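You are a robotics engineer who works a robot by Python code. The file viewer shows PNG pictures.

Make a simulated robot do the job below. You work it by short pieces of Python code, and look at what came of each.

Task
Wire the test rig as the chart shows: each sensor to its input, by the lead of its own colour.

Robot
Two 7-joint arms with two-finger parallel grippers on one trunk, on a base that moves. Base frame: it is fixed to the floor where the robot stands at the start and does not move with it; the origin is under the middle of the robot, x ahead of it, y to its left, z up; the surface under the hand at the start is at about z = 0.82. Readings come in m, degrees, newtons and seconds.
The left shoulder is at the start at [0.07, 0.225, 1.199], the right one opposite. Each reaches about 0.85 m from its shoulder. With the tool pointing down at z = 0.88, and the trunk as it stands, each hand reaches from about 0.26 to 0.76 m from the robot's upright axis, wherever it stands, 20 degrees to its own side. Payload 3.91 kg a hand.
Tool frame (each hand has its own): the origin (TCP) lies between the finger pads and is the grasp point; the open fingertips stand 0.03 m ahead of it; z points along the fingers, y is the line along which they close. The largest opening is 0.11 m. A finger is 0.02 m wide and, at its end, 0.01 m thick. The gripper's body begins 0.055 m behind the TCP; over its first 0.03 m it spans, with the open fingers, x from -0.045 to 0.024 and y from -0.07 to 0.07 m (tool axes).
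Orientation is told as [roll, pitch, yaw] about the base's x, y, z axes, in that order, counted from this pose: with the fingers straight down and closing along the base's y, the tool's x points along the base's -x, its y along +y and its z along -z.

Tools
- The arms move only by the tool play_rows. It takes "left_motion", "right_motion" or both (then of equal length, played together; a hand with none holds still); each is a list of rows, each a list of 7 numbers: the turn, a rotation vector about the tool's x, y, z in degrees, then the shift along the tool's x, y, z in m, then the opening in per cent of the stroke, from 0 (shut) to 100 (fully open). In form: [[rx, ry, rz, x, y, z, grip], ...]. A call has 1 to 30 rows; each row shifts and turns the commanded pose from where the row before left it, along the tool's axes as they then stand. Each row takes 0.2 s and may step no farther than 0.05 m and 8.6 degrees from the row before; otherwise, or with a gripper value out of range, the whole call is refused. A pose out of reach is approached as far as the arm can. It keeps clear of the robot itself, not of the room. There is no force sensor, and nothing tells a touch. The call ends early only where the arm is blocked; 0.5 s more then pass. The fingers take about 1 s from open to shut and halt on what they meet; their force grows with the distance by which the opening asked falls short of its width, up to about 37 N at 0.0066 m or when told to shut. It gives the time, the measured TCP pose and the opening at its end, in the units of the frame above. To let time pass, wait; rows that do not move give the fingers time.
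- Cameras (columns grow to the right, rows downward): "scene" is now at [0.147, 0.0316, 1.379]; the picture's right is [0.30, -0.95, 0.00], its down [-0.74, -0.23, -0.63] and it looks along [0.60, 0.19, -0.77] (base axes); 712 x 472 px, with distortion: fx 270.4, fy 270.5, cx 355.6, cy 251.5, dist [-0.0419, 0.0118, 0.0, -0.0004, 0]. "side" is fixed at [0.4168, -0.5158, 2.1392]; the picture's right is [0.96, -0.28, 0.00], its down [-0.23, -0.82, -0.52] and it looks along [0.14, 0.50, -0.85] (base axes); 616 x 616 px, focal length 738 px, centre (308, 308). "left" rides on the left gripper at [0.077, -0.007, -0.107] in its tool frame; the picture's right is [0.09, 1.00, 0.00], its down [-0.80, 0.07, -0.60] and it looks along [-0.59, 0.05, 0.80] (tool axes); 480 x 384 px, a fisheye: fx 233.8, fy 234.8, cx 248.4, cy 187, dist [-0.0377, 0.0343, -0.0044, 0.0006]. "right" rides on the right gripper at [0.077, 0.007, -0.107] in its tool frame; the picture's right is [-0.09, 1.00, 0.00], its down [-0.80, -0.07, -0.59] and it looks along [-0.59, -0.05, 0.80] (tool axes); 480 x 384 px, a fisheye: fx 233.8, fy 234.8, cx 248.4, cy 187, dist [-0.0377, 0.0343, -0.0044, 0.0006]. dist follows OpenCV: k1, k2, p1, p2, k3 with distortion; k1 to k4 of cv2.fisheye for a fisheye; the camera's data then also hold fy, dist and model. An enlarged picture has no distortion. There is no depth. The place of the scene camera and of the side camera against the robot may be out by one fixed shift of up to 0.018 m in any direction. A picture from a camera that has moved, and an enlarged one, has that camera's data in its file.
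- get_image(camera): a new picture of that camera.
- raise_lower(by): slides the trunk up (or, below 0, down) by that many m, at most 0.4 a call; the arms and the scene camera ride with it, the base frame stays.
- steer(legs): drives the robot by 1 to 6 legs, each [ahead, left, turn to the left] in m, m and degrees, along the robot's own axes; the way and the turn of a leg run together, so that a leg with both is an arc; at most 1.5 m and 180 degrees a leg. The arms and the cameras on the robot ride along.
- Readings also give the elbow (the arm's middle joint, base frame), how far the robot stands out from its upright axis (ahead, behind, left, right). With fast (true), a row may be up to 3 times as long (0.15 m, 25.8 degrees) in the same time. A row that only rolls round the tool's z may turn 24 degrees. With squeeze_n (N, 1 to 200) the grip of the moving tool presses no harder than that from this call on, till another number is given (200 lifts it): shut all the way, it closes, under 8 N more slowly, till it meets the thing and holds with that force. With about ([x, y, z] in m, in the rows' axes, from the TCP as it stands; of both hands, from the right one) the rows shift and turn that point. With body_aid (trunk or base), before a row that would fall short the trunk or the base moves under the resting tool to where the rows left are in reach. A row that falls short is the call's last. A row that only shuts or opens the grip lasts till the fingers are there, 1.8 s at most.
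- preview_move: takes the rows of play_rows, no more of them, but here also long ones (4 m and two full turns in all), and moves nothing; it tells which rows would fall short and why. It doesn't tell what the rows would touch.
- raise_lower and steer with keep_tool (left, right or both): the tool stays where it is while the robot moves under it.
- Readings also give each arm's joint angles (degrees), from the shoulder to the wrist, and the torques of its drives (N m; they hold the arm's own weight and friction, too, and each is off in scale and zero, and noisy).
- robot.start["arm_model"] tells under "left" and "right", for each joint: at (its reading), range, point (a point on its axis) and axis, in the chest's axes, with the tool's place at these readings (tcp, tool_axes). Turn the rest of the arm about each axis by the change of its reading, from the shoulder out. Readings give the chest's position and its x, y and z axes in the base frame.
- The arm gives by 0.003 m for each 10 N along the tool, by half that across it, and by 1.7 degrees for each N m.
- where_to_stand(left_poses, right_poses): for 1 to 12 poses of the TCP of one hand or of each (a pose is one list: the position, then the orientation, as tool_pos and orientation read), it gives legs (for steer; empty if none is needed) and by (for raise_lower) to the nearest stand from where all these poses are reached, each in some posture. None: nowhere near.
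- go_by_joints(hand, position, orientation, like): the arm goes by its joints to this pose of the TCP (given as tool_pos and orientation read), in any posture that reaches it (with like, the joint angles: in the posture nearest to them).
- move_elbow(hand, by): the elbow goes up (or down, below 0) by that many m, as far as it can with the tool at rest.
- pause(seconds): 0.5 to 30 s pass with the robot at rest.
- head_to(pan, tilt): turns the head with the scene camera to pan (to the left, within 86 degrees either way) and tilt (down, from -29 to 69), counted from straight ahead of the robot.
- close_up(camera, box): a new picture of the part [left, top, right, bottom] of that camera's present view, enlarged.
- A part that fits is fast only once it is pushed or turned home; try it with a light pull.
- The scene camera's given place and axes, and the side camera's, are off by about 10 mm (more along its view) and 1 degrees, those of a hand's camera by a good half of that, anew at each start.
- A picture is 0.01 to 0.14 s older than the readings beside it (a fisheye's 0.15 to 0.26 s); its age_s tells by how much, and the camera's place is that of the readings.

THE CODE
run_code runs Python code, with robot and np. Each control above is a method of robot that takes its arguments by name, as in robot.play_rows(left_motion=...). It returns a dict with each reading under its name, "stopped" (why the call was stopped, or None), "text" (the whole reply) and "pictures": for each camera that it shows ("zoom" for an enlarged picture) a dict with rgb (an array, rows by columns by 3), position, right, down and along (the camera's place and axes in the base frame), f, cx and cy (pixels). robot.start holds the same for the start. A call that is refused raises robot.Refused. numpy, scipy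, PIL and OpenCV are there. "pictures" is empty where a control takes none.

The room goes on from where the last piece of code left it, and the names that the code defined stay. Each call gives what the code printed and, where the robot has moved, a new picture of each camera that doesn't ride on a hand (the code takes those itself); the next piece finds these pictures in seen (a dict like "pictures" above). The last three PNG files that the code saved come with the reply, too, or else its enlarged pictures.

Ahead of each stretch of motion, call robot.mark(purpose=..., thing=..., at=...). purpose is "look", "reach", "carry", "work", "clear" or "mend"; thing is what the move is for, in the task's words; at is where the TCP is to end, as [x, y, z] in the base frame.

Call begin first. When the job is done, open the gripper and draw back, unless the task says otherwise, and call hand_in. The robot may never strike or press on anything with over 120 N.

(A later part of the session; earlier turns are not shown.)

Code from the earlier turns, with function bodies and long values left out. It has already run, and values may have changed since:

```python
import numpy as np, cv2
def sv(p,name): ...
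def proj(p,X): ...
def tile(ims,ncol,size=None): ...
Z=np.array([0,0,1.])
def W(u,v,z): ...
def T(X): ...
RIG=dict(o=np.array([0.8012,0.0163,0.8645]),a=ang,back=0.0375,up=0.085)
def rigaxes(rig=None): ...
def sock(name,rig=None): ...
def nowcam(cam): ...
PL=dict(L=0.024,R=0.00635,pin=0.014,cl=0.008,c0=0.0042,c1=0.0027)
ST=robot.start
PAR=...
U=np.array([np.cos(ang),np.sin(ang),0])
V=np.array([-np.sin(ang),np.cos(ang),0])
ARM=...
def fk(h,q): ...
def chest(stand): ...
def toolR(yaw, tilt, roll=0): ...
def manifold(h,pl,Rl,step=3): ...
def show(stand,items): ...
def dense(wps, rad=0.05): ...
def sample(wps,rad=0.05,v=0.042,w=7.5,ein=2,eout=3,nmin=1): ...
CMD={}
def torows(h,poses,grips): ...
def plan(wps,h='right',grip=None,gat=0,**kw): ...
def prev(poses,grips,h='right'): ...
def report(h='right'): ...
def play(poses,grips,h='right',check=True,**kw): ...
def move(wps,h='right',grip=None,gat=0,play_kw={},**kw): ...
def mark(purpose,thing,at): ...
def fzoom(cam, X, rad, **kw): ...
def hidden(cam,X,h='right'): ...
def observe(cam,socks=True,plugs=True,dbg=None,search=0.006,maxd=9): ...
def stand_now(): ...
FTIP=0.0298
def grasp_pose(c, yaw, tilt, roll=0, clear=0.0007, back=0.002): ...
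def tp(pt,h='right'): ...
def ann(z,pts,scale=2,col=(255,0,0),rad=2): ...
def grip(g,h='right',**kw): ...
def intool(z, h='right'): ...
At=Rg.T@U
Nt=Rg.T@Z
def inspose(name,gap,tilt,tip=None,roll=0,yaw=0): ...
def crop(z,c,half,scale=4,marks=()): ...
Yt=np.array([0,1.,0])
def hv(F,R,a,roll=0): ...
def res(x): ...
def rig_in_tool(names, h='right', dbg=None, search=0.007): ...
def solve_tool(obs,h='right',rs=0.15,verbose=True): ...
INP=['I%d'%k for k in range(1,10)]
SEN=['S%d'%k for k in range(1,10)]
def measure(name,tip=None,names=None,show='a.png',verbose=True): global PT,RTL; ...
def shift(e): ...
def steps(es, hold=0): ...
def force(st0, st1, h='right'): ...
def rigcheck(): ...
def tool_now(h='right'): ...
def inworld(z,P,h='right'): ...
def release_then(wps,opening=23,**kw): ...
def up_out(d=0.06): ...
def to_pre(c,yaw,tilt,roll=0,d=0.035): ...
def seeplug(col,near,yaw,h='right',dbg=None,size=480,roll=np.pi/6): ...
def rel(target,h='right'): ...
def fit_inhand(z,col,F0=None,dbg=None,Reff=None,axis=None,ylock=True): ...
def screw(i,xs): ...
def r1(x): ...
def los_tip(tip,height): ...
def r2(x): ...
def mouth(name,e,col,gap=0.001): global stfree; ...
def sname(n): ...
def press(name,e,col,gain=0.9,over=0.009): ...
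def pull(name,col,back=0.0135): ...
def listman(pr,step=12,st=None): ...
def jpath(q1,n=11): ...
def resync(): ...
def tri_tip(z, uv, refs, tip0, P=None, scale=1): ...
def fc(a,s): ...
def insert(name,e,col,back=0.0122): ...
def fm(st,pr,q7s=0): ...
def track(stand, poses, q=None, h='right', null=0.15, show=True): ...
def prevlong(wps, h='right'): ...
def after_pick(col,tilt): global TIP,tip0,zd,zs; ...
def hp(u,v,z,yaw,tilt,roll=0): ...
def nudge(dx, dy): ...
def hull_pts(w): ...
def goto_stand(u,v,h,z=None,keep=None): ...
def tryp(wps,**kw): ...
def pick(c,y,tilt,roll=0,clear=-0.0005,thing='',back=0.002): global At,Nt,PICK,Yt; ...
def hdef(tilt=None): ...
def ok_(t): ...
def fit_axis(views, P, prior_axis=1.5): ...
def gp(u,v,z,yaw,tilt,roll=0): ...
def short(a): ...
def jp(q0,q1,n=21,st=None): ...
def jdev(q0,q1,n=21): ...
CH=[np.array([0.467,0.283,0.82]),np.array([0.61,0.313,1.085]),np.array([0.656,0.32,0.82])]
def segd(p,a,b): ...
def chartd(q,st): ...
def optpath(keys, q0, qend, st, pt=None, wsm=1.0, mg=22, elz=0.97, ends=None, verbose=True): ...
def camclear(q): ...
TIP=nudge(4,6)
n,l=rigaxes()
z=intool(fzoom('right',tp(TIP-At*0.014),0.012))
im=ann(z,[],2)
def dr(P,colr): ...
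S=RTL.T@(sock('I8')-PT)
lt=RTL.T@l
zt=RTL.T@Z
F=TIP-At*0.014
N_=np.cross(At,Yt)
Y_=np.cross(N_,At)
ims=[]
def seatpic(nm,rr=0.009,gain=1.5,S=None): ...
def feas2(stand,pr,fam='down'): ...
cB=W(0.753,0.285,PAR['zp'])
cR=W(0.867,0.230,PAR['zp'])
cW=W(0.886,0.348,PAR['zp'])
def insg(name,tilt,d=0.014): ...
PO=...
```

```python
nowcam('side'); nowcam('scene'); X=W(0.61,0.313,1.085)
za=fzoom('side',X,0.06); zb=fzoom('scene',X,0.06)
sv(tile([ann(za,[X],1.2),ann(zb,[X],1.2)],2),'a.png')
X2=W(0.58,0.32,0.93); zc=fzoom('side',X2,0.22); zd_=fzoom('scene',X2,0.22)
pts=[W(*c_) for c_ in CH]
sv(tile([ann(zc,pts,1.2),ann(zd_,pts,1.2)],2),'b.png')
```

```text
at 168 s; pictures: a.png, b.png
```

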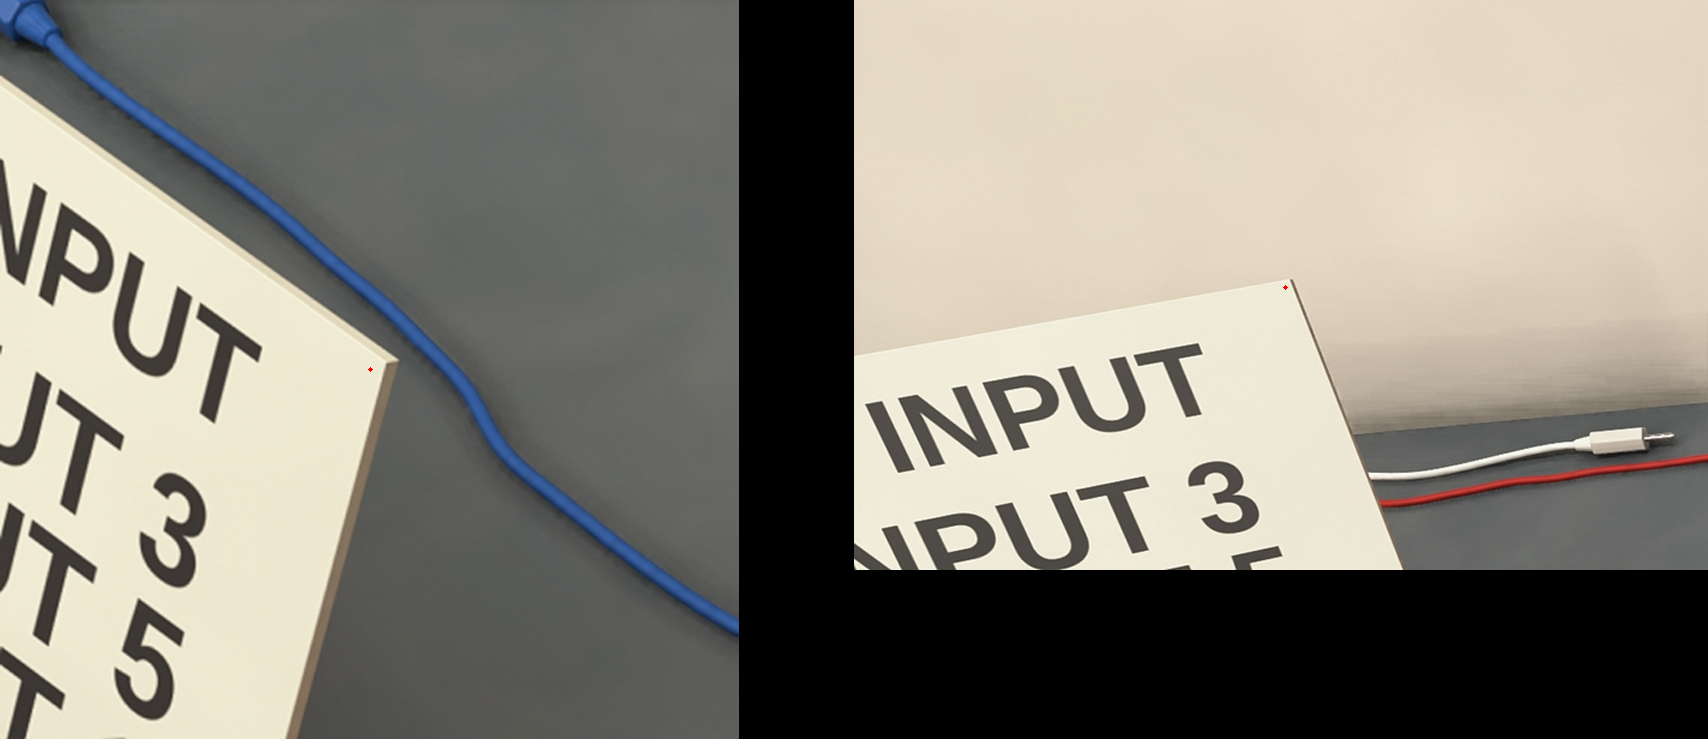

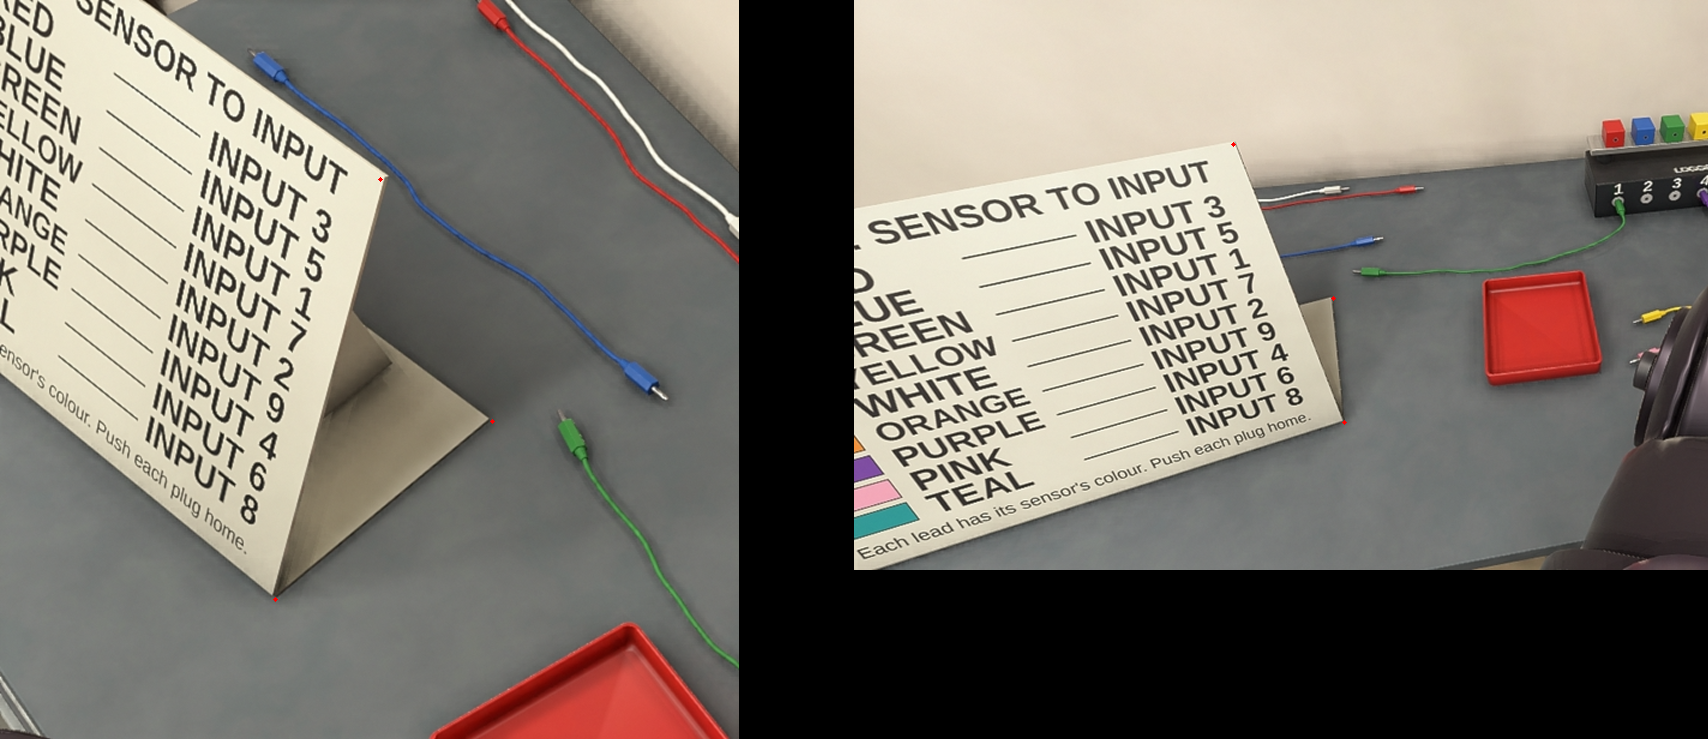

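```python
CH[1]=np.array([0.614,0.312,1.087]); CH3=np.array([0.532,0.724,1.087])
def segds(P,a,b):
    s=np.clip((P-a)@(b-a)/((b-a)@(b-a)),0,1); return np.linalg.norm(P-a-s[:,None]*(b-a),axis=1)
def armpts(q,st):
    c,Rc=chest(st); x,R,Ps,_=fk('right',np.radians(q))
    pts=[(Ps[4],0.05),(Ps[5],0.05),(Ps[3],0.06)]+[(Ps[3]+(Ps[4]-Ps[3])*k,0.04) for k in np.linspace(0.1,0.9,9)]+[(Ps[1]+(Ps[3]-Ps[1])*k,0.05) for k in(0.4,0.6,0.8)]+[(x+R@[0.08,0,-0.11],0.025),(x+R@[0,0.042,-0.07],0.024),(x+R@[0,-0.042,-0.07],0.024),(x+R@[0,0,-0.13],0.045)]
    return T(np.array([p for p,r in pts])@Rc.T+c),np.array([r for p,r in pts])
def chartd(q,st):
    P,r=armpts(q,st); return (np.minimum(np.minimum(segds(P,CH[0],CH[1]),segds(P,CH[1],CH[2])),np.minimum(segds(P,CH[1],CH3),segds(P,CH[0]*0.5+CH[1]*0.5,CH3)))-r).min()
def walld(q,st):
    P,r=armpts(q,st); return (0.934-P[:,0]-r).min()
def allpost(stand,pr,step=6):
    c,Rc=chest(stand); Q,el=manifold('right',Rc.T@(pr[0]-c),Rc.T@pr[1],step=step); m=ARM['right']; o=[]
    for q,e in zip(Q,el):
        mar=np.degrees(np.minimum(q-m['lo'],m['hi']-q)); mar[3]=min(mar[3],np.degrees(q[3])-12); qd_=np.degrees(q)
        o.append((mar.min(),chartd(qd_,stand),qd_.round(0).astype(int),T(Rc@e+c).round(2),walld(qd_,stand)))
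    return o
def showp(stand,pr,step=14):
    for m_,cd,q,el,wd in allpost(stand,pr,step):
        if m_>0: print('   m%3.0f chart %.3f wall %.3f'%(m_,cd,wd),q,el)
for s in [(0.003,0.20,65,1.18),(0.003,0.24,58,1.21),(0.003,0.30,60,1.25)]:
    print(s); showp(s,PO['white'])
```

```text
(0.003, 0.2, 65, 1.18)
   m  1 chart 0.017 wall 0.015 [ 98  38 146  39  22  41 -45] [0.51 0.29 1.2 ]
   m  9 chart 0.015 wall 0.015 [ 94  37 138  33  36  38 -31] [0.51 0.29 1.18]
   m 13 chart 0.009 wall 0.015 [ 88  39 130  25  48  34 -17] [0.51 0.28 1.16]
   m 15 chart -0.021 wall 0.015 [ 57  35  26  27  46 -68  67] [0.49 0.28 1.06]
   m 23 chart -0.036 wall 0.015 [ 49  36  23  35  33 -75  81] [0.48 0.26 1.04]
   m 27 chart -0.026 wall 0.015 [ 45  37  22  39  20 -79  95] [0.48 0.25 1.03]
   m 29 chart -0.017 wall 0.015 [ 42  39  23  41   5 -80 109] [0.48 0.23 1.02]
   m 29 chart -0.002 wall 0.015 [ 41  41  22  41 -10 -80 123] [0.49 0.22 1.02]
   m 26 chart 0.010 wall 0.015 [ 42  44  19  38 -24 -78 137] [0.5  0.22 1.04]
   m 20 chart 0.020 wall 0.015 [ 46  48  12  32 -38 -73 151] [0.51 0.21 1.06]
   m  7 chart 0.024 wall 0.015 [ 55  52  -5  23 -50 -64 165] [0.52 0.21 1.09]
(0.003, 0.24, 58, 1.21)
   m  4 chart 0.014 wall 0.015 [ 86  34 143  25  35  39 -31] [0.51 0.28 1.18]
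   m  4 chart -0.026 wall 0.015 [ 62  30  27  16  43 -59  67] [0.49 0.29 1.11]
   m 16 chart -0.026 wall 0.015 [ 53  31  21  28  31 -69  81] [0.48 0.27 1.07]
   m 21 chart -0.030 wall 0.015 [ 49  32  19  33  18 -73  95] [0.48 0.26 1.06]
   m 23 chart -0.019 wall 0.015 [ 46  35  17  35   4 -75 109] [0.48 0.24 1.05]
   m 23 chart -0.007 wall 0.015 [ 46  37  14  35 -10 -74 123] [0.48 0.23 1.06]
   m 19 chart 0.004 wall 0.015 [ 48  40   9  31 -24 -72 137] [0.49 0.22 1.07]
   m 12 chart 0.013 wall 0.015 [ 53  44  -1  24 -37 -65 151] [0.51 0.22 1.1 ]
(0.003, 0.3, 60, 1.25)
   m  9 chart 0.026 wall 0.015 [  77   51 -129   21  -48   24 -129] [0.52 0.3  1.19]
   m  0 chart 0.033 wall 0.015 [  84   52 -147   30  -38   29 -115] [0.53 0.29 1.21]
   m  8 chart 0.033 wall 0.015 [ 82  39 139  29  38  29 -31] [0.52 0.33 1.2 ]
   m  8 chart 0.027 wall 0.015 [ 77  41 130  20  48  24 -17] [0.52 0.32 1.19]
   m 10 chart -0.028 wall 0.015 [ 55  33  44  22  46 -53  53] [0.49 0.34 1.12]
   m 18 chart -0.021 wall 0.015 [ 47  33  37  30  36 -63  67] [0.48 0.32 1.09]
   m 24 chart -0.011 wall 0.015 [ 41  33  33  36  24 -68  81] [0.47 0.31 1.08]
   m 27 chart -0.021 wall 0.015 [ 37  35  31  39  11 -71  95] [0.47 0.29 1.07]
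   m 28 chart -0.029 wall 0.015 [ 34  37  29  40  -2 -72 109] [0.47 0.28 1.07]
   m 26 chart -0.023 wall 0.015 [ 34  41  26  38 -16 -70 123] [0.48 0.26 1.08]
   m 22 chart -0.012 wall 0.015 [ 35  45  20  34 -28 -67 137] [0.49 0.25 1.09]
   m 16 chart -0.002 wall 0.015 [ 39  49   8  28 -40 -60 151] [0.5  0.25 1.11]
   m  6 chart 0.005 wall 0.015 [ 50  53 -14  18 -49 -48 165] [0.51 0.26 1.15]
at 168 s; pictures: none, as the robot has not moved
```

```python
def nat(stand,pr,q5=-10):
    o=[a for a in allpost(stand,pr,4) if a[2][5]<-25 and a[2][1]<90 and abs(a[2][4]-q5)<12]
    if not o: return None
    a=min(o,key=lambda a:abs(a[2][4]-q5)); return a+(camclear(np.radians(a[2])),)
def shown(stand,PO):
    print(np.round(stand,3))
    for k,p in PO.items():
        a=nat(stand,p); print('   %-12s'%k,'None' if a is None else 'm%3.0f chart %.3f wall %.3f cam %.3f %s %s'%(a[0],a[1],a[4],a[5],a[2],a[3]))
PO={'blue12':grasp_pose(cB,-82,12,0),'blue5':grasp_pose(cB,-82,5,0),'I5_12':insg('I5',12),'I5_5':insg('I5',5),'red12':grasp_pose(cR,-90,12,12),'red5':grasp_pose(cR,-90,5,12),'I3_12':insg('I3',12),'I3_5':insg('I3',5),'white-20':grasp_pose(cW,-90,-20,18),'white-28':grasp_pose(cW,-90,-28,18),'I2_15':insg('I2',15)}
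for s in [stand_now(),(0.003,0.054,62,1.21),(0.003,0.12,62,1.21),(0.003,0.16,62,1.23)]: shown(s,PO)
```

```text
[ 0.003  0.053 55.2    1.18 ]
   blue12       m 17 chart 0.027 wall 0.119 cam 0.113 [ 57  22   2  33  -8 -98 125] [0.46 0.12 1.05]
   blue5        m 17 chart 0.044 wall 0.117 cam 0.113 [ 52  21  12  40 -12 -98 125] [0.45 0.11 1.03]
   I5_12        m 13 chart 0.337 wall 0.180 cam 0.069 [  11   35   85   77   -9 -102  -23] [ 0.41 -0.09  0.95]
   I5_5         m  9 chart 0.353 wall 0.161 cam 0.061 [  10   40   83   69  -11 -106  -19] [ 0.42 -0.11  0.97]
   red12        None
   red5         None
   I3_12        m 11 chart 0.302 wall 0.180 cam 0.062 [  13   27   75   87   -7 -104  -15] [ 0.39 -0.05  0.93]
   I3_5         m  6 chart 0.311 wall 0.161 cam 0.053 [  14   31   73   80  -10 -109  -11] [ 0.41 -0.07  0.94]
   white-20     None
   white-28     None
   I2_15        m 12 chart 0.283 wall 0.188 cam 0.062 [  14   21   72   93  -12 -103   -7] [ 0.37 -0.03  0.92]
[ 0.003  0.054 62.     1.21 ]
   blue12       m 17 chart 0.027 wall 0.119 cam 0.113 [ 46  27  12  42  -9 -98 125] [0.46 0.12 1.04]
   blue5        m 17 chart 0.039 wall 0.117 cam 0.113 [ 42  25  20  48  -9 -98 121] [0.45 0.12 1.03]
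   I5_12        m 18 chart 0.326 wall 0.180 cam 0.077 [  3  36  97  72  -8 -97 -27] [ 0.41 -0.07  0.98]
   I5_5         m 14 chart 0.343 wall 0.161 cam 0.070 [   1   41   95   65   -9 -101  -23] [ 0.42 -0.09  0.99]
   red12        None
   red5         m  4 chart 0.107 wall 0.023 cam 0.113 [ 60  38   6  16  -9 -73 125] [0.5  0.11 1.11]
   I3_12        m 15 chart 0.287 wall 0.180 cam 0.068 [   8   27   88   84  -12 -100  -15] [ 0.39 -0.03  0.95]
   I3_5         m 10 chart 0.301 wall 0.161 cam 0.061 [   7   32   85   77   -9 -105  -15] [ 0.4  -0.05  0.97]
   white-20     None
   white-28     None
   I2_15        m 16 chart 0.270 wall 0.188 cam 0.068 [ 10  21  83  90 -12 -99 -11] [ 0.37 -0.01  0.94]
[ 0.003  0.12  62.     1.21 ]
   blue12       m 12 chart 0.020 wall 0.119 cam 0.113 [  34   28   22   57  -11 -103  121] [0.44 0.15 1.  ]
   blue5        m 13 chart 0.034 wall 0.117 cam 0.113 [  33   25   30   60  -12 -102  117] [0.43 0.15 0.99]
   I5_12        m 22 chart 0.304 wall 0.180 cam 0.084 [ -3  44 106  59 -10 -93 -31] [ 0.42 -0.05  1.01]
   I5_5         m 19 chart 0.322 wall 0.161 cam 0.078 [ -7  49 104  51 -11 -96 -27] [ 0.43 -0.06  1.03]
   red12        m 19 chart 0.081 wall 0.022 cam 0.113 [ 47  41  11  31 -10 -82 125] [0.49 0.14 1.07]
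   red5         m 26 chart 0.097 wall 0.022 cam 0.113 [ 41  39  23  38 -11 -82 121] [0.49 0.13 1.05]
   I3_12        m 17 chart 0.253 wall 0.180 cam 0.074 [  5  33  95  76 -10 -98 -23] [0.4  0.01 0.97]
   I3_5         m 13 chart 0.269 wall 0.161 cam 0.067 [   3   38   93   69  -12 -102  -19] [ 0.42 -0.01  0.99]
   white-20     m 18 chart 0.064 wall 0.014 cam 0.113 [ 50  33  38  30 -10 -65 109] [0.48 0.17 1.06]
   white-28     m 20 chart 0.073 wall 0.013 cam 0.113 [ 50  31  52  32  -8 -65  97] [0.48 0.17 1.06]
   I2_15        m 17 chart 0.229 wall 0.188 cam 0.072 [  8  27  91  84 -12 -98 -19] [0.39 0.03 0.95]
[ 0.003  0.16  62.     1.23 ]
   blue12       m 13 chart 0.012 wall 0.119 cam 0.113 [  28   28   27   61  -10 -102  117] [0.43 0.16 1.01]
   blue5        m 14 chart 0.027 wall 0.117 cam 0.113 [  27   25   35   64  -11 -101  113] [0.42 0.17 1.  ]
   I5_12        m 28 chart 0.302 wall 0.180 cam 0.093 [-10  49 113  47  -8 -87 -35] [ 0.43 -0.03  1.05]
   I5_5         m 23 chart 0.322 wall 0.161 cam 0.090 [-15  55 111  35  -9 -88 -31] [ 0.44 -0.05  1.08]
   red12        m 24 chart 0.070 wall 0.022 cam 0.113 [ 39  41  18  36  -9 -81 121] [0.49 0.15 1.07]
   red5         m 28 chart 0.085 wall 0.022 cam 0.113 [ 35  40  29  40 -10 -80 117] [0.48 0.15 1.06]
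   I3_12        m 21 chart 0.243 wall 0.180 cam 0.081 [  2  37 100  68 -10 -94 -27] [0.41 0.02 1.  ]
   I3_5         m 18 chart 0.259 wall 0.161 cam 0.075 [ -1  42  97  60 -11 -97 -23] [0.42 0.01 1.02]
   white-20     m 22 chart 0.050 wall 0.014 cam 0.113 [ 45  33  45  34 -11 -66 105] [0.47 0.19 1.07]
   white-28     m 22 chart 0.057 wall 0.013 cam 0.113 [ 46  31  58  34  -9 -66  93] [0.47 0.2  1.07]
   I2_15        m 21 chart 0.215 wall 0.188 cam 0.079 [  6  30  96  77 -12 -94 -23] [0.39 0.06 0.98]
at 168 s; pictures: none, as the robot has not moved
```

```python
p0,R0=CMD['right']; out=(p0+Z*0.06-U*0.05,R0)
mark('clear','teal plug in input 8',out[0]); grip(23)
nowcam('right'); PT,RTL=solve_tool(rig_in_tool(INP+SEN)); sv(tile([seatpic(nm,gain=1.1 if nm!='I8' else 1.7) for nm in ['I7','I8']],2),'a.png')
po,gr=plan([(p0+Z*0.02-U*0.008,R0),out],ein=1,eout=1); play(po,gr)
gB,preB=to_pre(cB,-82,5,0); mark('reach','blue lead',gB[0])
goto_stand(0.001,0.13,60,1.22)
```

```text
t 169.1 tcp [ 0.7337 -0.4078  0.8765] grip 0.0255 read-cmd [ 1.2 -1.  -0.8] cam-cmd [-1.3  1.9 -0.1] rot [-0.2  -0.11 -0.12]
  q [-1.8, 51.5, 106.3, 50.4, -20.0, -90.4, -26.3] el [ 0.42 -0.17  1.01] chest z 1.1809 tq [-2.23, 18.97, -0.55, 8.71, -0.12, 0.22, 0.01]
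seen ['I5'] res mrad [0.03] dp [-1.   1.3  0.5] dr [0.02 0.   0.02]
["right joints allow a turn about the tool's z of: [0.0, -190.0]"]
t 170.2 tcp [ 0.6812 -0.4074  0.9376] grip 0.0255 read-cmd [-1.3 -0.7  0.3] cam-cmd [-0.9  0.4 -1.7] rot [-0.02  0.   -0.08]
  q [2.6, 48.1, 110.5, 68.3, -23.7, -105.0, -28.2] el [ 0.42 -0.15  1.  ] chest z 1.1809 tq [-2.55, 17.48, -2.08, 7.55, -0.17, 0.2, -0.06]
base [0.0001 0.1294] heading 60.00000000000001 chest [ 0.0052  0.13   60.      1.2197]
t 172.9 tcp [ 0.7183 -0.2729  0.9757] grip 0.0255 read-cmd [-0.1 -1.1  0.5] cam-cmd [ 0.1  1.1 -0.5] rot [ 0.07  0.03 -0.  ]
  q [2.6, 48.0, 110.3, 68.4, -23.2, -105.1, -28.6] el [ 0.44 -0.04  1.03] chest z 1.2197 tq [-1.24, 18.09, -2.02, 8.13, -0.08, 0.2, -0.01]
at 173 s; pictures: scene, side, a.png
```

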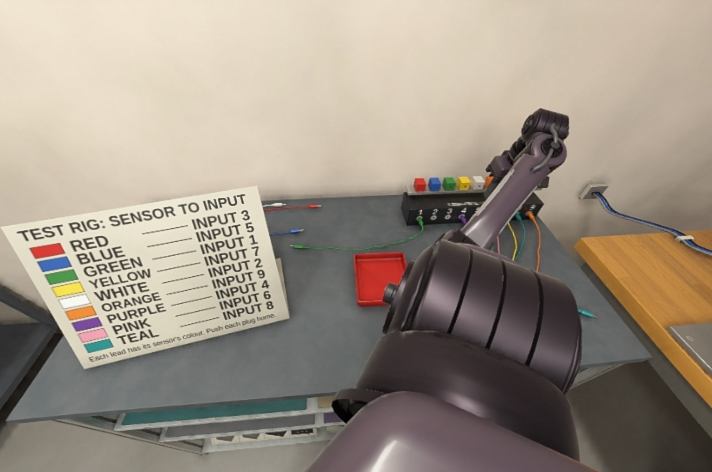

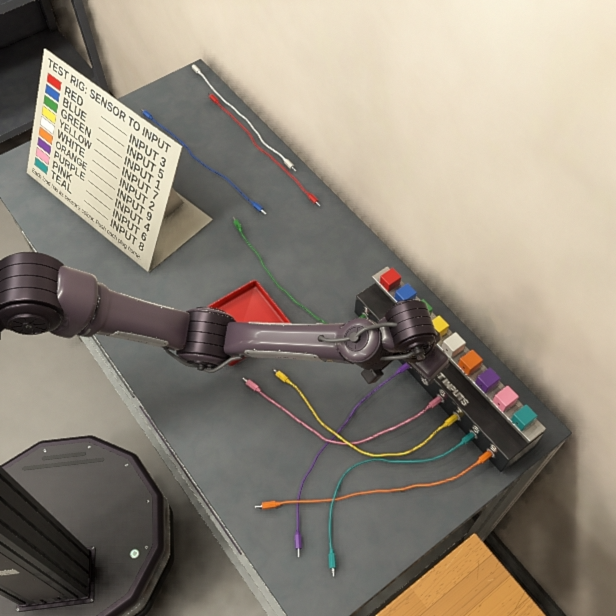

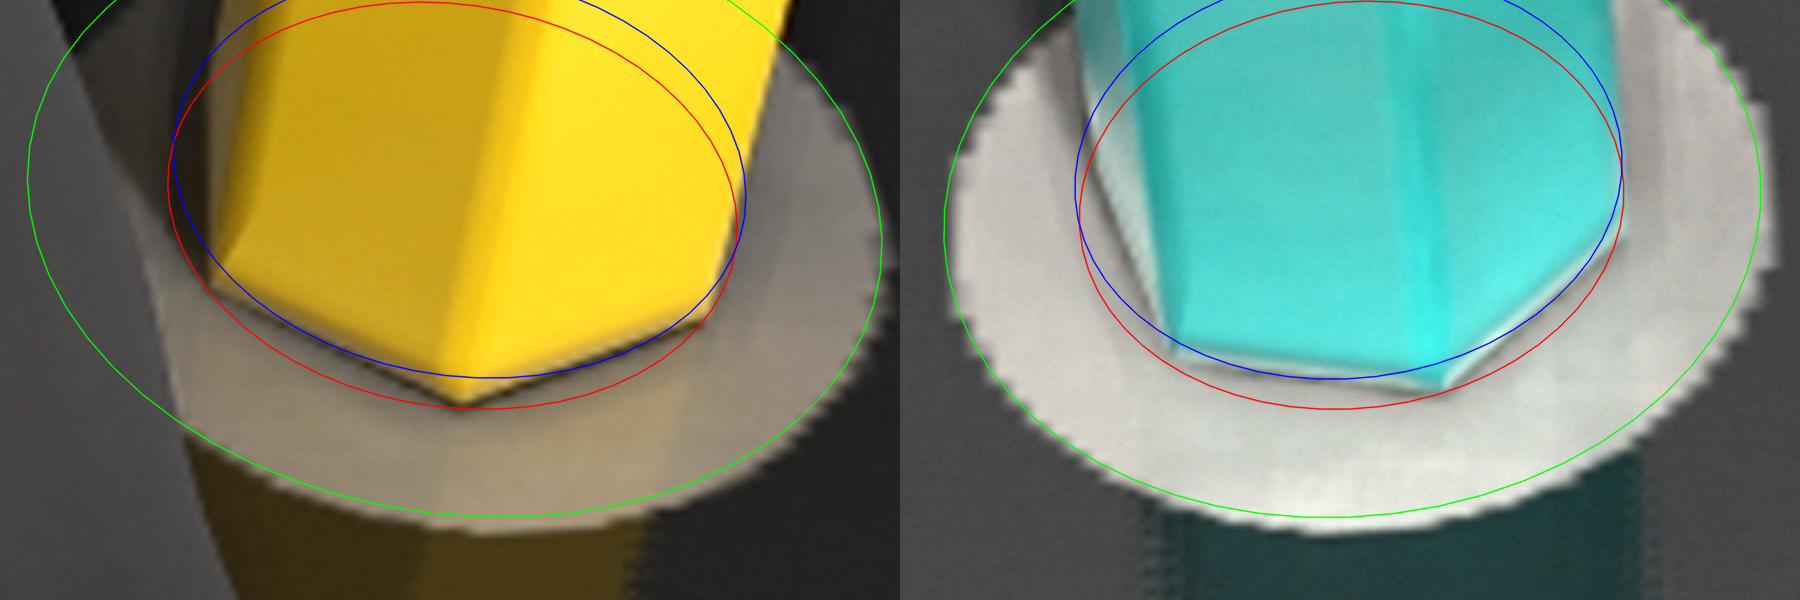

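```python
st=stand_now(); qB=nat(st,preB[1]); print(qB)
keys=[(0.72,-0.17,0.94),(0.74,-0.05,0.93),(0.76,0.07,0.925),(0.765,0.18,0.915)]
wps,Q=optpath(keys,ST['right_joint angles'],qB[2],st,pt=np.array([0,0,0.03]),mg=14,upk=[-0.3]*4,cc=0.085,elz=0.96)
near=(preB[1][0]+Z*0.02-V*0.025,preB[1][1])
path=wps+[near,preB[1]]
print(short(prevlong(path+[gB])),len(plan(path)[0]))
```

```text
(np.float64(9.203390816362965), np.float64(0.03230734349643997), array([  34,   24,   28,   63,  -12, -106,  117]), array([0.43, 0.15, 1.01]), np.float64(0.11740211522251112), np.float64(0.11334347775137484))
[ 0.72 -0.17  0.94] [  12.   26.   96.   98.  -19. -101.   34.] plug [ 0.61 -0.79  0.05] fing [ 0.41 -0.08 -0.91] el [0.39 0.04 0.96]
[ 0.74 -0.05  0.93] [  17.   18.   84.  103.  -17. -102.   68.] plug [ 0.29 -0.94 -0.18] fing [ 0.41  0.03 -0.91] el [0.38 0.09 0.95]
[0.76 0.07 0.93] [  20.   17.   68.  100.  -16. -103.   89.] plug [ 0.19 -0.93 -0.3 ] fing [ 0.35  0.09 -0.93] el [0.38 0.11 0.96]
[0.77 0.18 0.91] [  24.   20.   50.   89.  -14. -106.  104.] plug [ 0.15 -0.94 -0.3 ] fing [ 0.22  0.07 -0.97] el [0.4  0.12 0.97]
(row 5: the arm would meet the robot's body; short@[ 0.71 -0.21  0.97] 23
at 173 s; pictures: scene, side
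```

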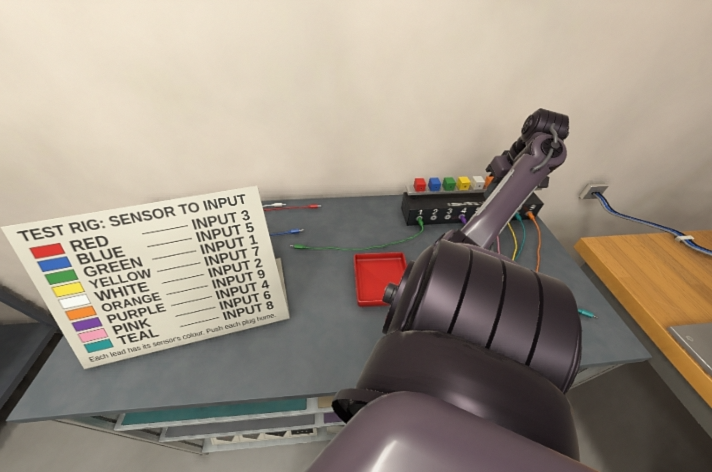

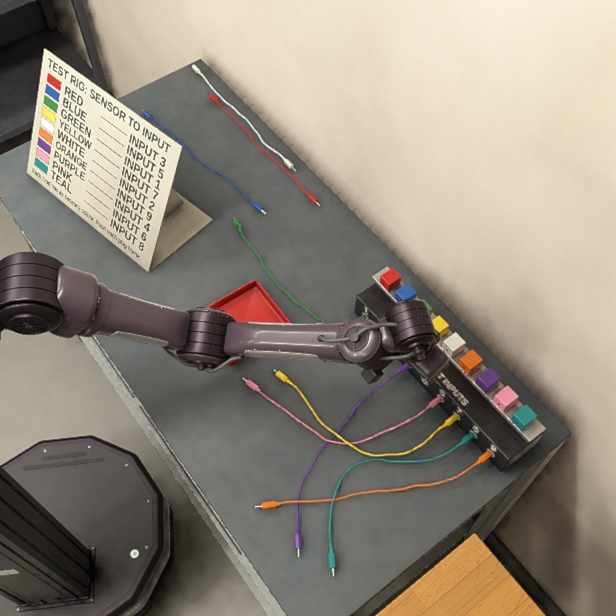

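```python
def resamp(keys,n):
    K=np.array(keys,float); s=np.r_[0,np.cumsum(np.linalg.norm(np.diff(K,axis=0),axis=1))]; t=np.linspace(0,s[-1],n+2)[1:-1]
    return [tuple(np.interp(a,s,K[:,k]) for k in range(3)) for a in t]
def tipnow(): p,R=CMD['right']; return T(p+R[:,2]*0.03)
keys=resamp([tipnow(),(0.725,-0.17,0.93),(0.76,0.0,0.92),(0.775,0.15,0.91),(0.757,0.27,0.88)],9)
wps,Q=optpath(keys,ST['right_joint angles'],qB[2],st,pt=np.array([0,0,0.03]),mg=14,upk=[-0.3]*9,cc=0.085,elz=0.935)
path=wps+[preB[1]]
print(short(prevlong(path+[gB])),len(plan(path)[0]))
```

```text
[ 0.73 -0.22  0.94] [  7.  30. 100.  93. -24. -96. -36.] plug [0.95 0.28 0.11] fing [ 0.42 -0.15 -0.9 ] el [0.39 0.02 0.97]
[ 0.73 -0.16  0.93] [  8.  19.  94. 103. -24. -91. -29.] plug [0.94 0.27 0.19] fing [ 0.5  -0.17 -0.85] el [0.36 0.05 0.95]
[ 0.74 -0.11  0.93] [  8.  14.  88. 107. -23. -87. -16.] plug [0.94 0.15 0.3 ] fing [ 0.55 -0.14 -0.82] el [0.34 0.06 0.94]
[ 0.75 -0.05  0.92] [  9.  12.  81. 108. -22. -87.   1.] plug [ 0.94 -0.05  0.34] fing [ 0.57 -0.09 -0.82] el [0.33 0.08 0.93]
[ 0.76 -0.    0.92] [ 10.  13.  74. 106. -20. -90.  20.] plug [ 0.92 -0.27  0.29] fing [ 0.53 -0.04 -0.84] el [0.34 0.08 0.94]
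[0.77 0.05 0.92] [ 12.  14.  67. 103. -18. -93.  39.] plug [ 0.87 -0.47  0.17] fing [ 0.47  0.   -0.88] el [0.35 0.09 0.94]
[0.77 0.11 0.91] [ 14.  17.  58.  99. -17. -97.  58.] plug [ 0.76 -0.65  0.03] fing [ 0.4   0.03 -0.92] el [0.37 0.09 0.95]
[0.77 0.16 0.91] [  18.   20.   50.   92.  -15. -101.   78.] plug [ 0.6  -0.8  -0.09] fing [ 0.31  0.02 -0.95] el [0.39 0.1  0.96]
[0.77 0.22 0.89] [  24.   23.   40.   83.  -14. -105.   97.] plug [ 0.38 -0.91 -0.17] fing [ 0.19 -0.02 -0.98] el [0.41 0.12 0.98]
OK 22
at 173 s; pictures: scene, side
```

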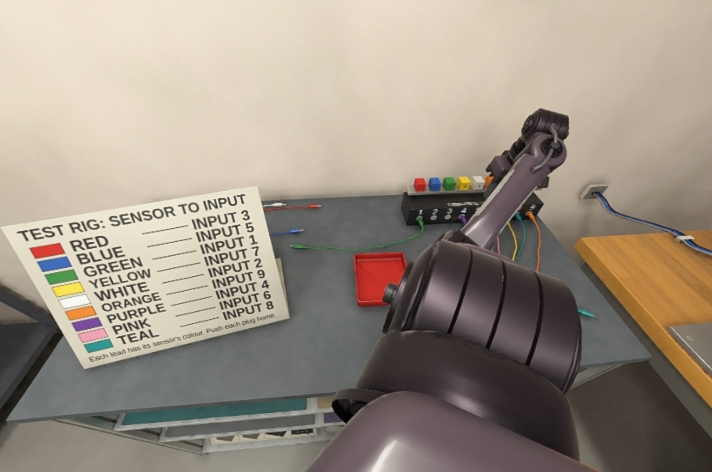

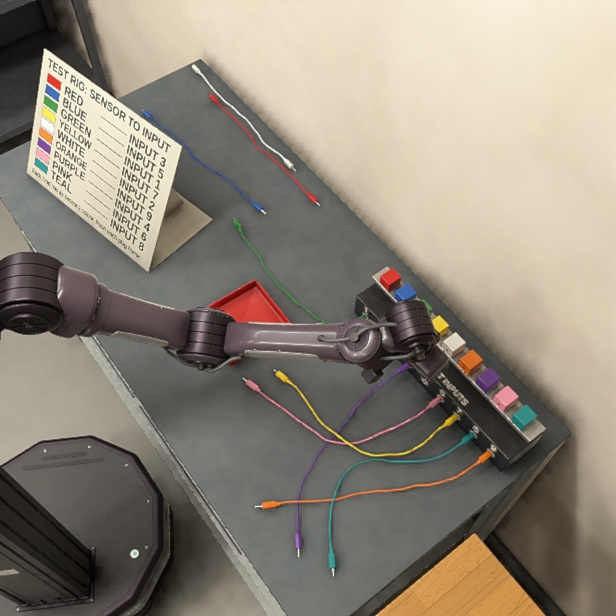

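```python
showp(st,preB[1],12)
near=(preB[1][0]+Z*0.012-V*0.03+U*0.005,preB[1][1])
po,gr=plan(wps+[near]); play(po,gr)
print('chart',chartd(ST['right_joint angles'],stand_now()))
dbg=[]; c,y=seeplug('blue',cB,-82,dbg=dbg); sv(tile(dbg,1),'a.png')
```

```text
m  9 chart 0.054 wall 0.117 [  93   50 -122   42  -75   19 -135] [0.53 0.14 1.22]
   m  2 chart 0.054 wall 0.117 [ 103   48 -145   49  -63   32 -123] [0.53 0.15 1.25]
   m  8 chart 0.053 wall 0.117 [105  21 139  57  42  43 -39] [0.48 0.25 1.27]
   m 18 chart 0.053 wall 0.117 [ 99  19 129  52  57  36 -27] [0.47 0.26 1.25]
   m 14 chart 0.053 wall 0.117 [ 93  18 117  45  70  26 -15] [0.47 0.26 1.22]
   m  3 chart 0.047 wall 0.117 [85 18 99 36 81  8 -3] [0.47 0.26 1.19]
   m  7 chart -0.023 wall 0.117 [  47   30   -2   42   75 -108   45] [0.47 0.18 1.06]
   m  7 chart -0.017 wall 0.117 [  42   30    2   49   63 -108   57] [0.46 0.16 1.04]
   m  8 chart -0.012 wall 0.117 [  38   29    8   55   49 -107   69] [0.45 0.15 1.03]
   m  9 chart -0.002 wall 0.117 [  35   28   13   59   34 -106   81] [0.44 0.15 1.02]
   m  9 chart 0.009 wall 0.117 [  34   26   18   62   19 -106   93] [0.44 0.15 1.01]
   m  9 chart 0.021 wall 0.117 [  34   25   24   63    4 -106  105] [0.43 0.15 1.01]
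   m  9 chart 0.032 wall 0.117 [  34   24   28   63  -12 -106  117] [0.43 0.15 1.01]
   m  9 chart 0.043 wall 0.117 [  36   24   33   61  -27 -106  129] [0.44 0.16 1.01]
   m  8 chart 0.052 wall 0.117 [  39   24   36   57  -42 -107  141] [0.44 0.16 1.02]
   m  7 chart 0.053 wall 0.117 [  42   26   39   52  -57 -108  153] [0.45 0.17 1.03]
   m  7 chart 0.053 wall 0.117 [  45   28   40   45  -70 -108  165] [0.46 0.17 1.05]
   m  0 chart 0.040 wall 0.117 [-66 145  -6  62 -19  48 -87] [0.5  0.19 1.3 ]
["right joints allow a turn about the tool's z of: [130.0, -80.0]"]
t 177.8 tcp [0.7571 0.2614 0.8996] grip 0.0255 read-cmd [ 0.1 -1.1  1.7] cam-cmd [-0.8  1.3  2.8] rot [ 0.09 -0.08 -0.38]
  q [31.4, 29.7, 18.9, 65.3, 27.4, -109.2, 83.5] el [0.44 0.13 1.01] chest z 1.2188 tq [12.4, 9.07, 2.07, 8.85, 0.08, 0.17, -0.11]
chart 0.02876309225360546
plug [0.7554 0.2867 0.8263] yaw -83.3 fit 0.20 off [2.4 1.7 0. ]
at 178 s; pictures: scene, side, a.png
```

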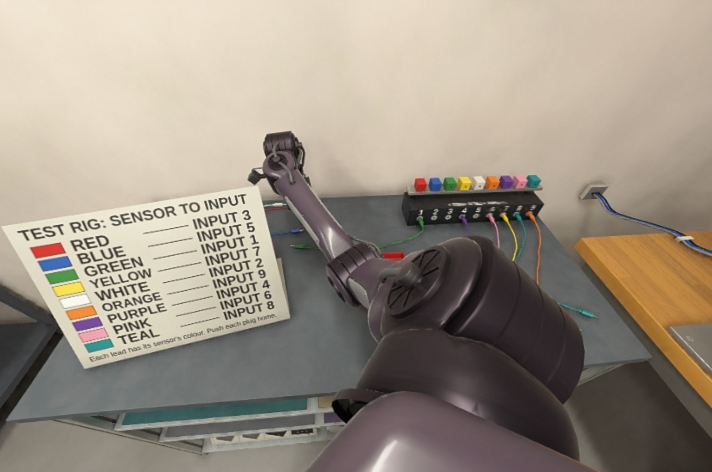

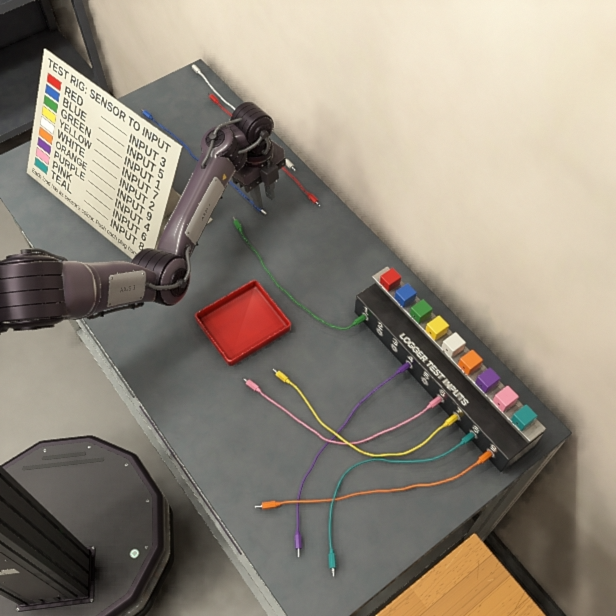

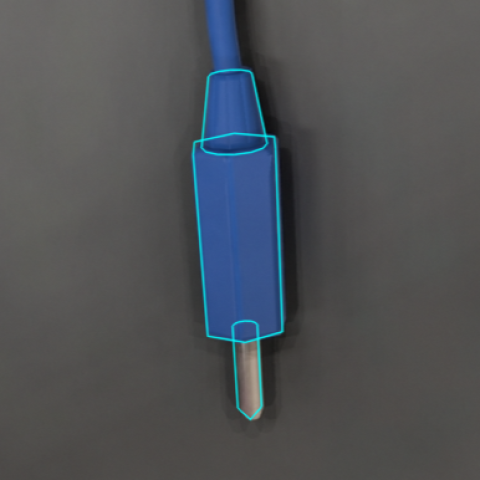

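```python
st=stand_now(); qn=np.radians(ST['right_joint angles'])
for tilt in (2,5):
    for roll in (0,-6,-10,-14):
        g=grasp_pose(c,y,tilt,roll); o=[]
        for q5 in (15,27,38):
            a=nat(st,g,q5); o.append('None' if a is None else 'm%.0f ch %.3f q6 %d q4 %d'%(a[0],a[1],a[2][5],a[2][3]))
        print(tilt,roll,o,tryp([g])[1][:60])
P_,r_=armpts(nat(st,grasp_pose(c,y,5,0),27)[2],st); print(np.c_[P_,segds(P_,CH[0],CH[1])-r_].round(3))
```

```text
2 0 ['m14 ch 0.014 q6 -101 q4 60', 'm14 ch 0.006 q6 -101 q4 58', 'm15 ch -0.000 q6 -100 q4 56'] every row is in reach
2 -6 ['m12 ch 0.020 q6 -103 q4 51', 'm12 ch 0.012 q6 -103 q4 49', 'm12 ch 0.003 q6 -103 q4 45'] every row is in reach
2 -10 ['m11 ch 0.024 q6 -104 q4 44', 'm11 ch 0.012 q6 -104 q4 41', 'm12 ch 0.005 q6 -103 q4 37'] every row is in reach
2 -14 ['m11 ch 0.027 q6 -104 q4 35', 'm12 ch 0.017 q6 -103 q4 31', 'm10 ch 0.005 q6 -100 q4 22'] every row is in reach
5 0 ['m14 ch 0.010 q6 -101 q4 59', 'm14 ch -0.000 q6 -101 q4 57', 'm14 ch -0.009 q6 -101 q4 54'] every row is in reach
5 -6 ['m12 ch 0.012 q6 -103 q4 49', 'm12 ch 0.005 q6 -103 q4 48', 'm12 ch -0.001 q6 -103 q4 45'] every row is in reach
5 -10 ['m11 ch 0.016 q6 -104 q4 42', 'm11 ch 0.009 q6 -104 q4 40', 'm12 ch -0.002 q6 -103 q4 34'] every row is in reach
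5 -14 ['m11 ch 0.020 q6 -104 q4 33', 'm13 ch 0.010 q6 -102 q4 28', 'm9 ch 0.001 q6 -100 q4 21'] every row is in reach
[[0.679 0.303 1.027 0.037]
 [0.753 0.307 1.042 0.096]
 [0.436 0.153 1.008 0.126]
 [0.461 0.168 1.01  0.122]
 [0.485 0.183 1.012 0.099]
 [0.509 0.198 1.014 0.077]
 [0.534 0.213 1.016 0.056]
 [0.558 0.228 1.017 0.037]
 [0.582 0.243 1.019 0.022]
 [0.606 0.258 1.021 0.014]
 [0.631 0.273 1.023 0.017]
 [0.655 0.288 1.025 0.029]
 [0.316 0.108 1.135 0.294]
 [0.356 0.123 1.092 0.239]
 [0.396 0.138 1.05  0.186]
 [0.744 0.378 0.955 0.166]
 [0.796 0.301 0.923 0.215]
 [0.713 0.29  0.922 0.143]
 [0.754 0.301 0.982 0.128]]
at 178 s; pictures: scene, side
```

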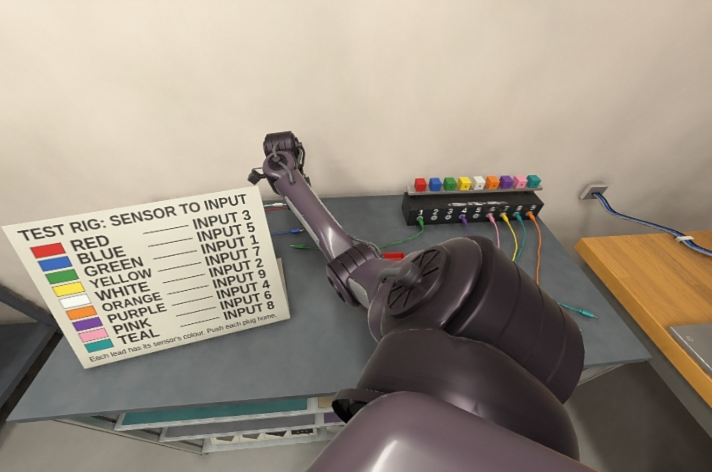

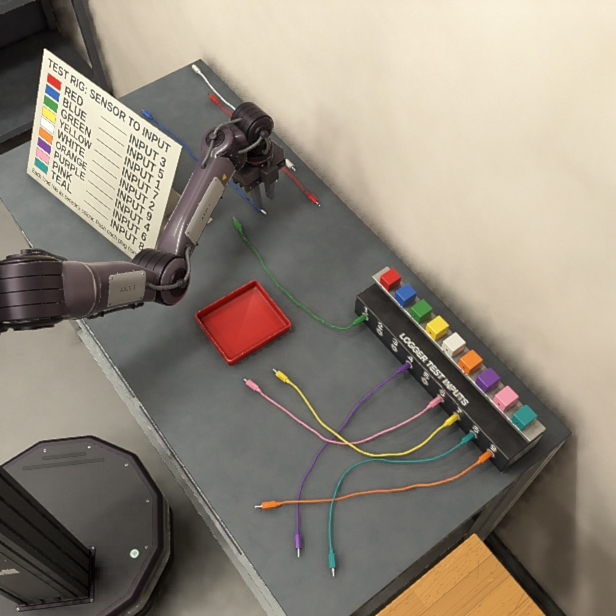

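```python
def chartd(q,st):
    P,r=armpts(q,st); ds=[segds(P,CH[0],CH[1]),segds(P,CH[1],CH3),segds(P,CH[0]*0.5+CH[1]*0.5,CH3),segds(P,np.array([0.63,0.40,0.82]),np.array([0.55,0.39,1.0]))]
    return (np.min(ds,0)-r).min()
nowcam('side'); nowcam('scene'); X=W(0.60,0.26,1.04)
P_,r_=armpts(ST['right_joint angles'],st); ims=[]
for cam,sc in(('side',1.4),('scene',1.4)):
    z=fzoom(cam,X,0.17); im=ann(z,[W(*CH[1])],sc)
    for p,r in zip(P_[:12],r_[:12]):
        Xw=W(*p); q=(proj(z,Xw)+0.5)*sc; cv2.circle(im,(int(q[0]),int(q[1])),int(r/np.linalg.norm(Xw-z['position'])*z['f']*sc),(0,255,0),1,cv2.LINE_AA)
    ims.append(im)
sv(tile(ims,2),'a.png'); print(chartd(ST['right_joint angles'],st))
for tilt in (2,5):
    for roll in (0,-5):
        g=grasp_pose(c,y,tilt,roll); print(tilt,roll,['%.3f'%nat(st,g,q5)[1] for q5 in(15,27,38)])
```

```text
0.03473201051000399
2 0 ['0.026', '0.019', '0.012']
2 -5 ['0.029', '0.022', '0.014']
5 0 ['0.024', '0.013', '0.006']
5 -5 ['0.026', '0.016', '0.011']
at 178 s; pictures: a.png
```

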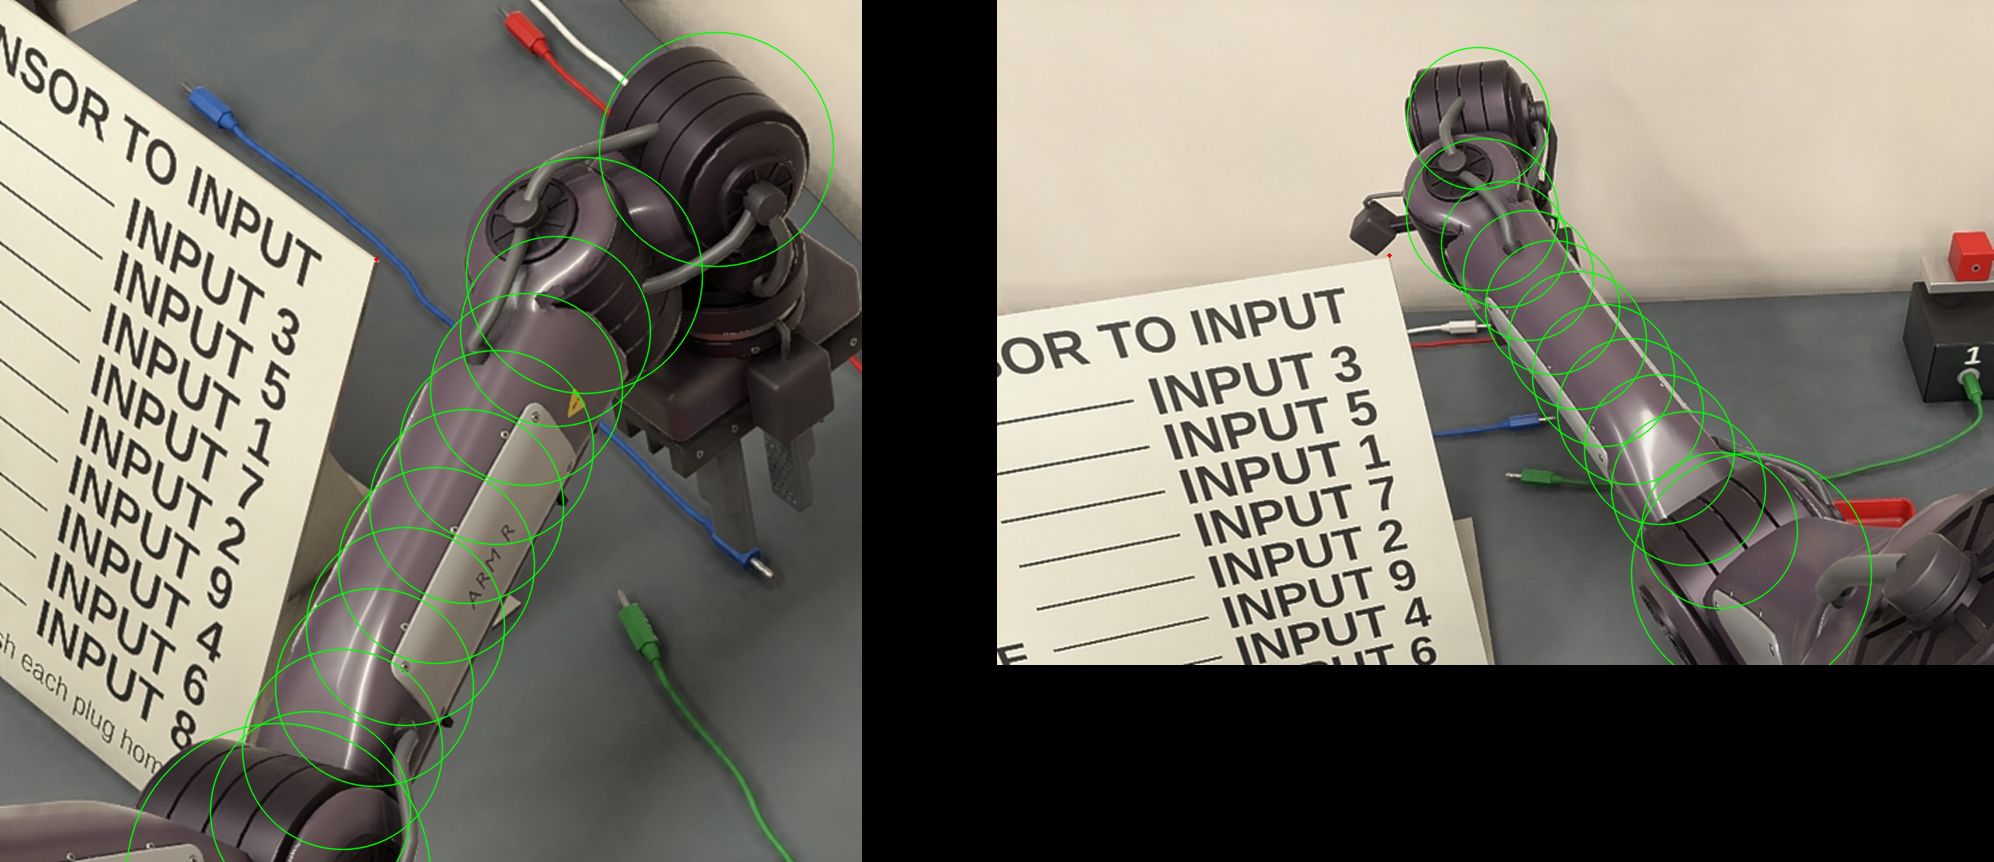

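```python
pick(c,y,3,-3,clear=0.0,thing='blue lead',back=0.003); print('chart',chartd(ST['right_joint angles'],stand_now())); after_pick('blue',3); print(PICK['w'],TIP,(TIP-[0,0,FTIP])@Nt)
```

```text
["right joints allow a turn about the tool's z of: [140.0, -90.0]"]
t 179.1 tcp [0.7554 0.2906 0.8513] grip 0.0255 read-cmd [-1.1 -0.7  2. ] cam-cmd [-1.6  0.7  1.3] rot [ 0.14 -0.13  0.02]
  q [36.8, 25.9, 20.2, 53.3, 26.8, -101.6, 84.3] el [0.44 0.16 1.01] chest z 1.2188 tq [14.53, 7.26, 0.89, 8.13, 0.1, 0.08, 0.0]
t 180.5 tcp [0.7563 0.2905 0.8524] grip 0.0106 read-cmd [-0.2 -0.8  3.1] cam-cmd [-0.4  0.3  2. ] rot [-0.02 -0.15  0.04]
  q [36.9, 26.0, 20.2, 53.1, 26.7, -101.6, 84.2] el [0.44 0.16 1.02] chest z 1.2188 tq [14.99, 8.57, 0.96, 8.22, -0.03, 0.11, -0.04]
chart 0.019675141007565733
in hand: ahead 30.69 side -0.16 height 3.19 roll -55 rms 0.063
ahead 0.029843037539744544
0.0106 [-0.03   -0.0001  0.0272] 0.004163859182240834
at 181 s; pictures: scene, side, a.png, b.png
```

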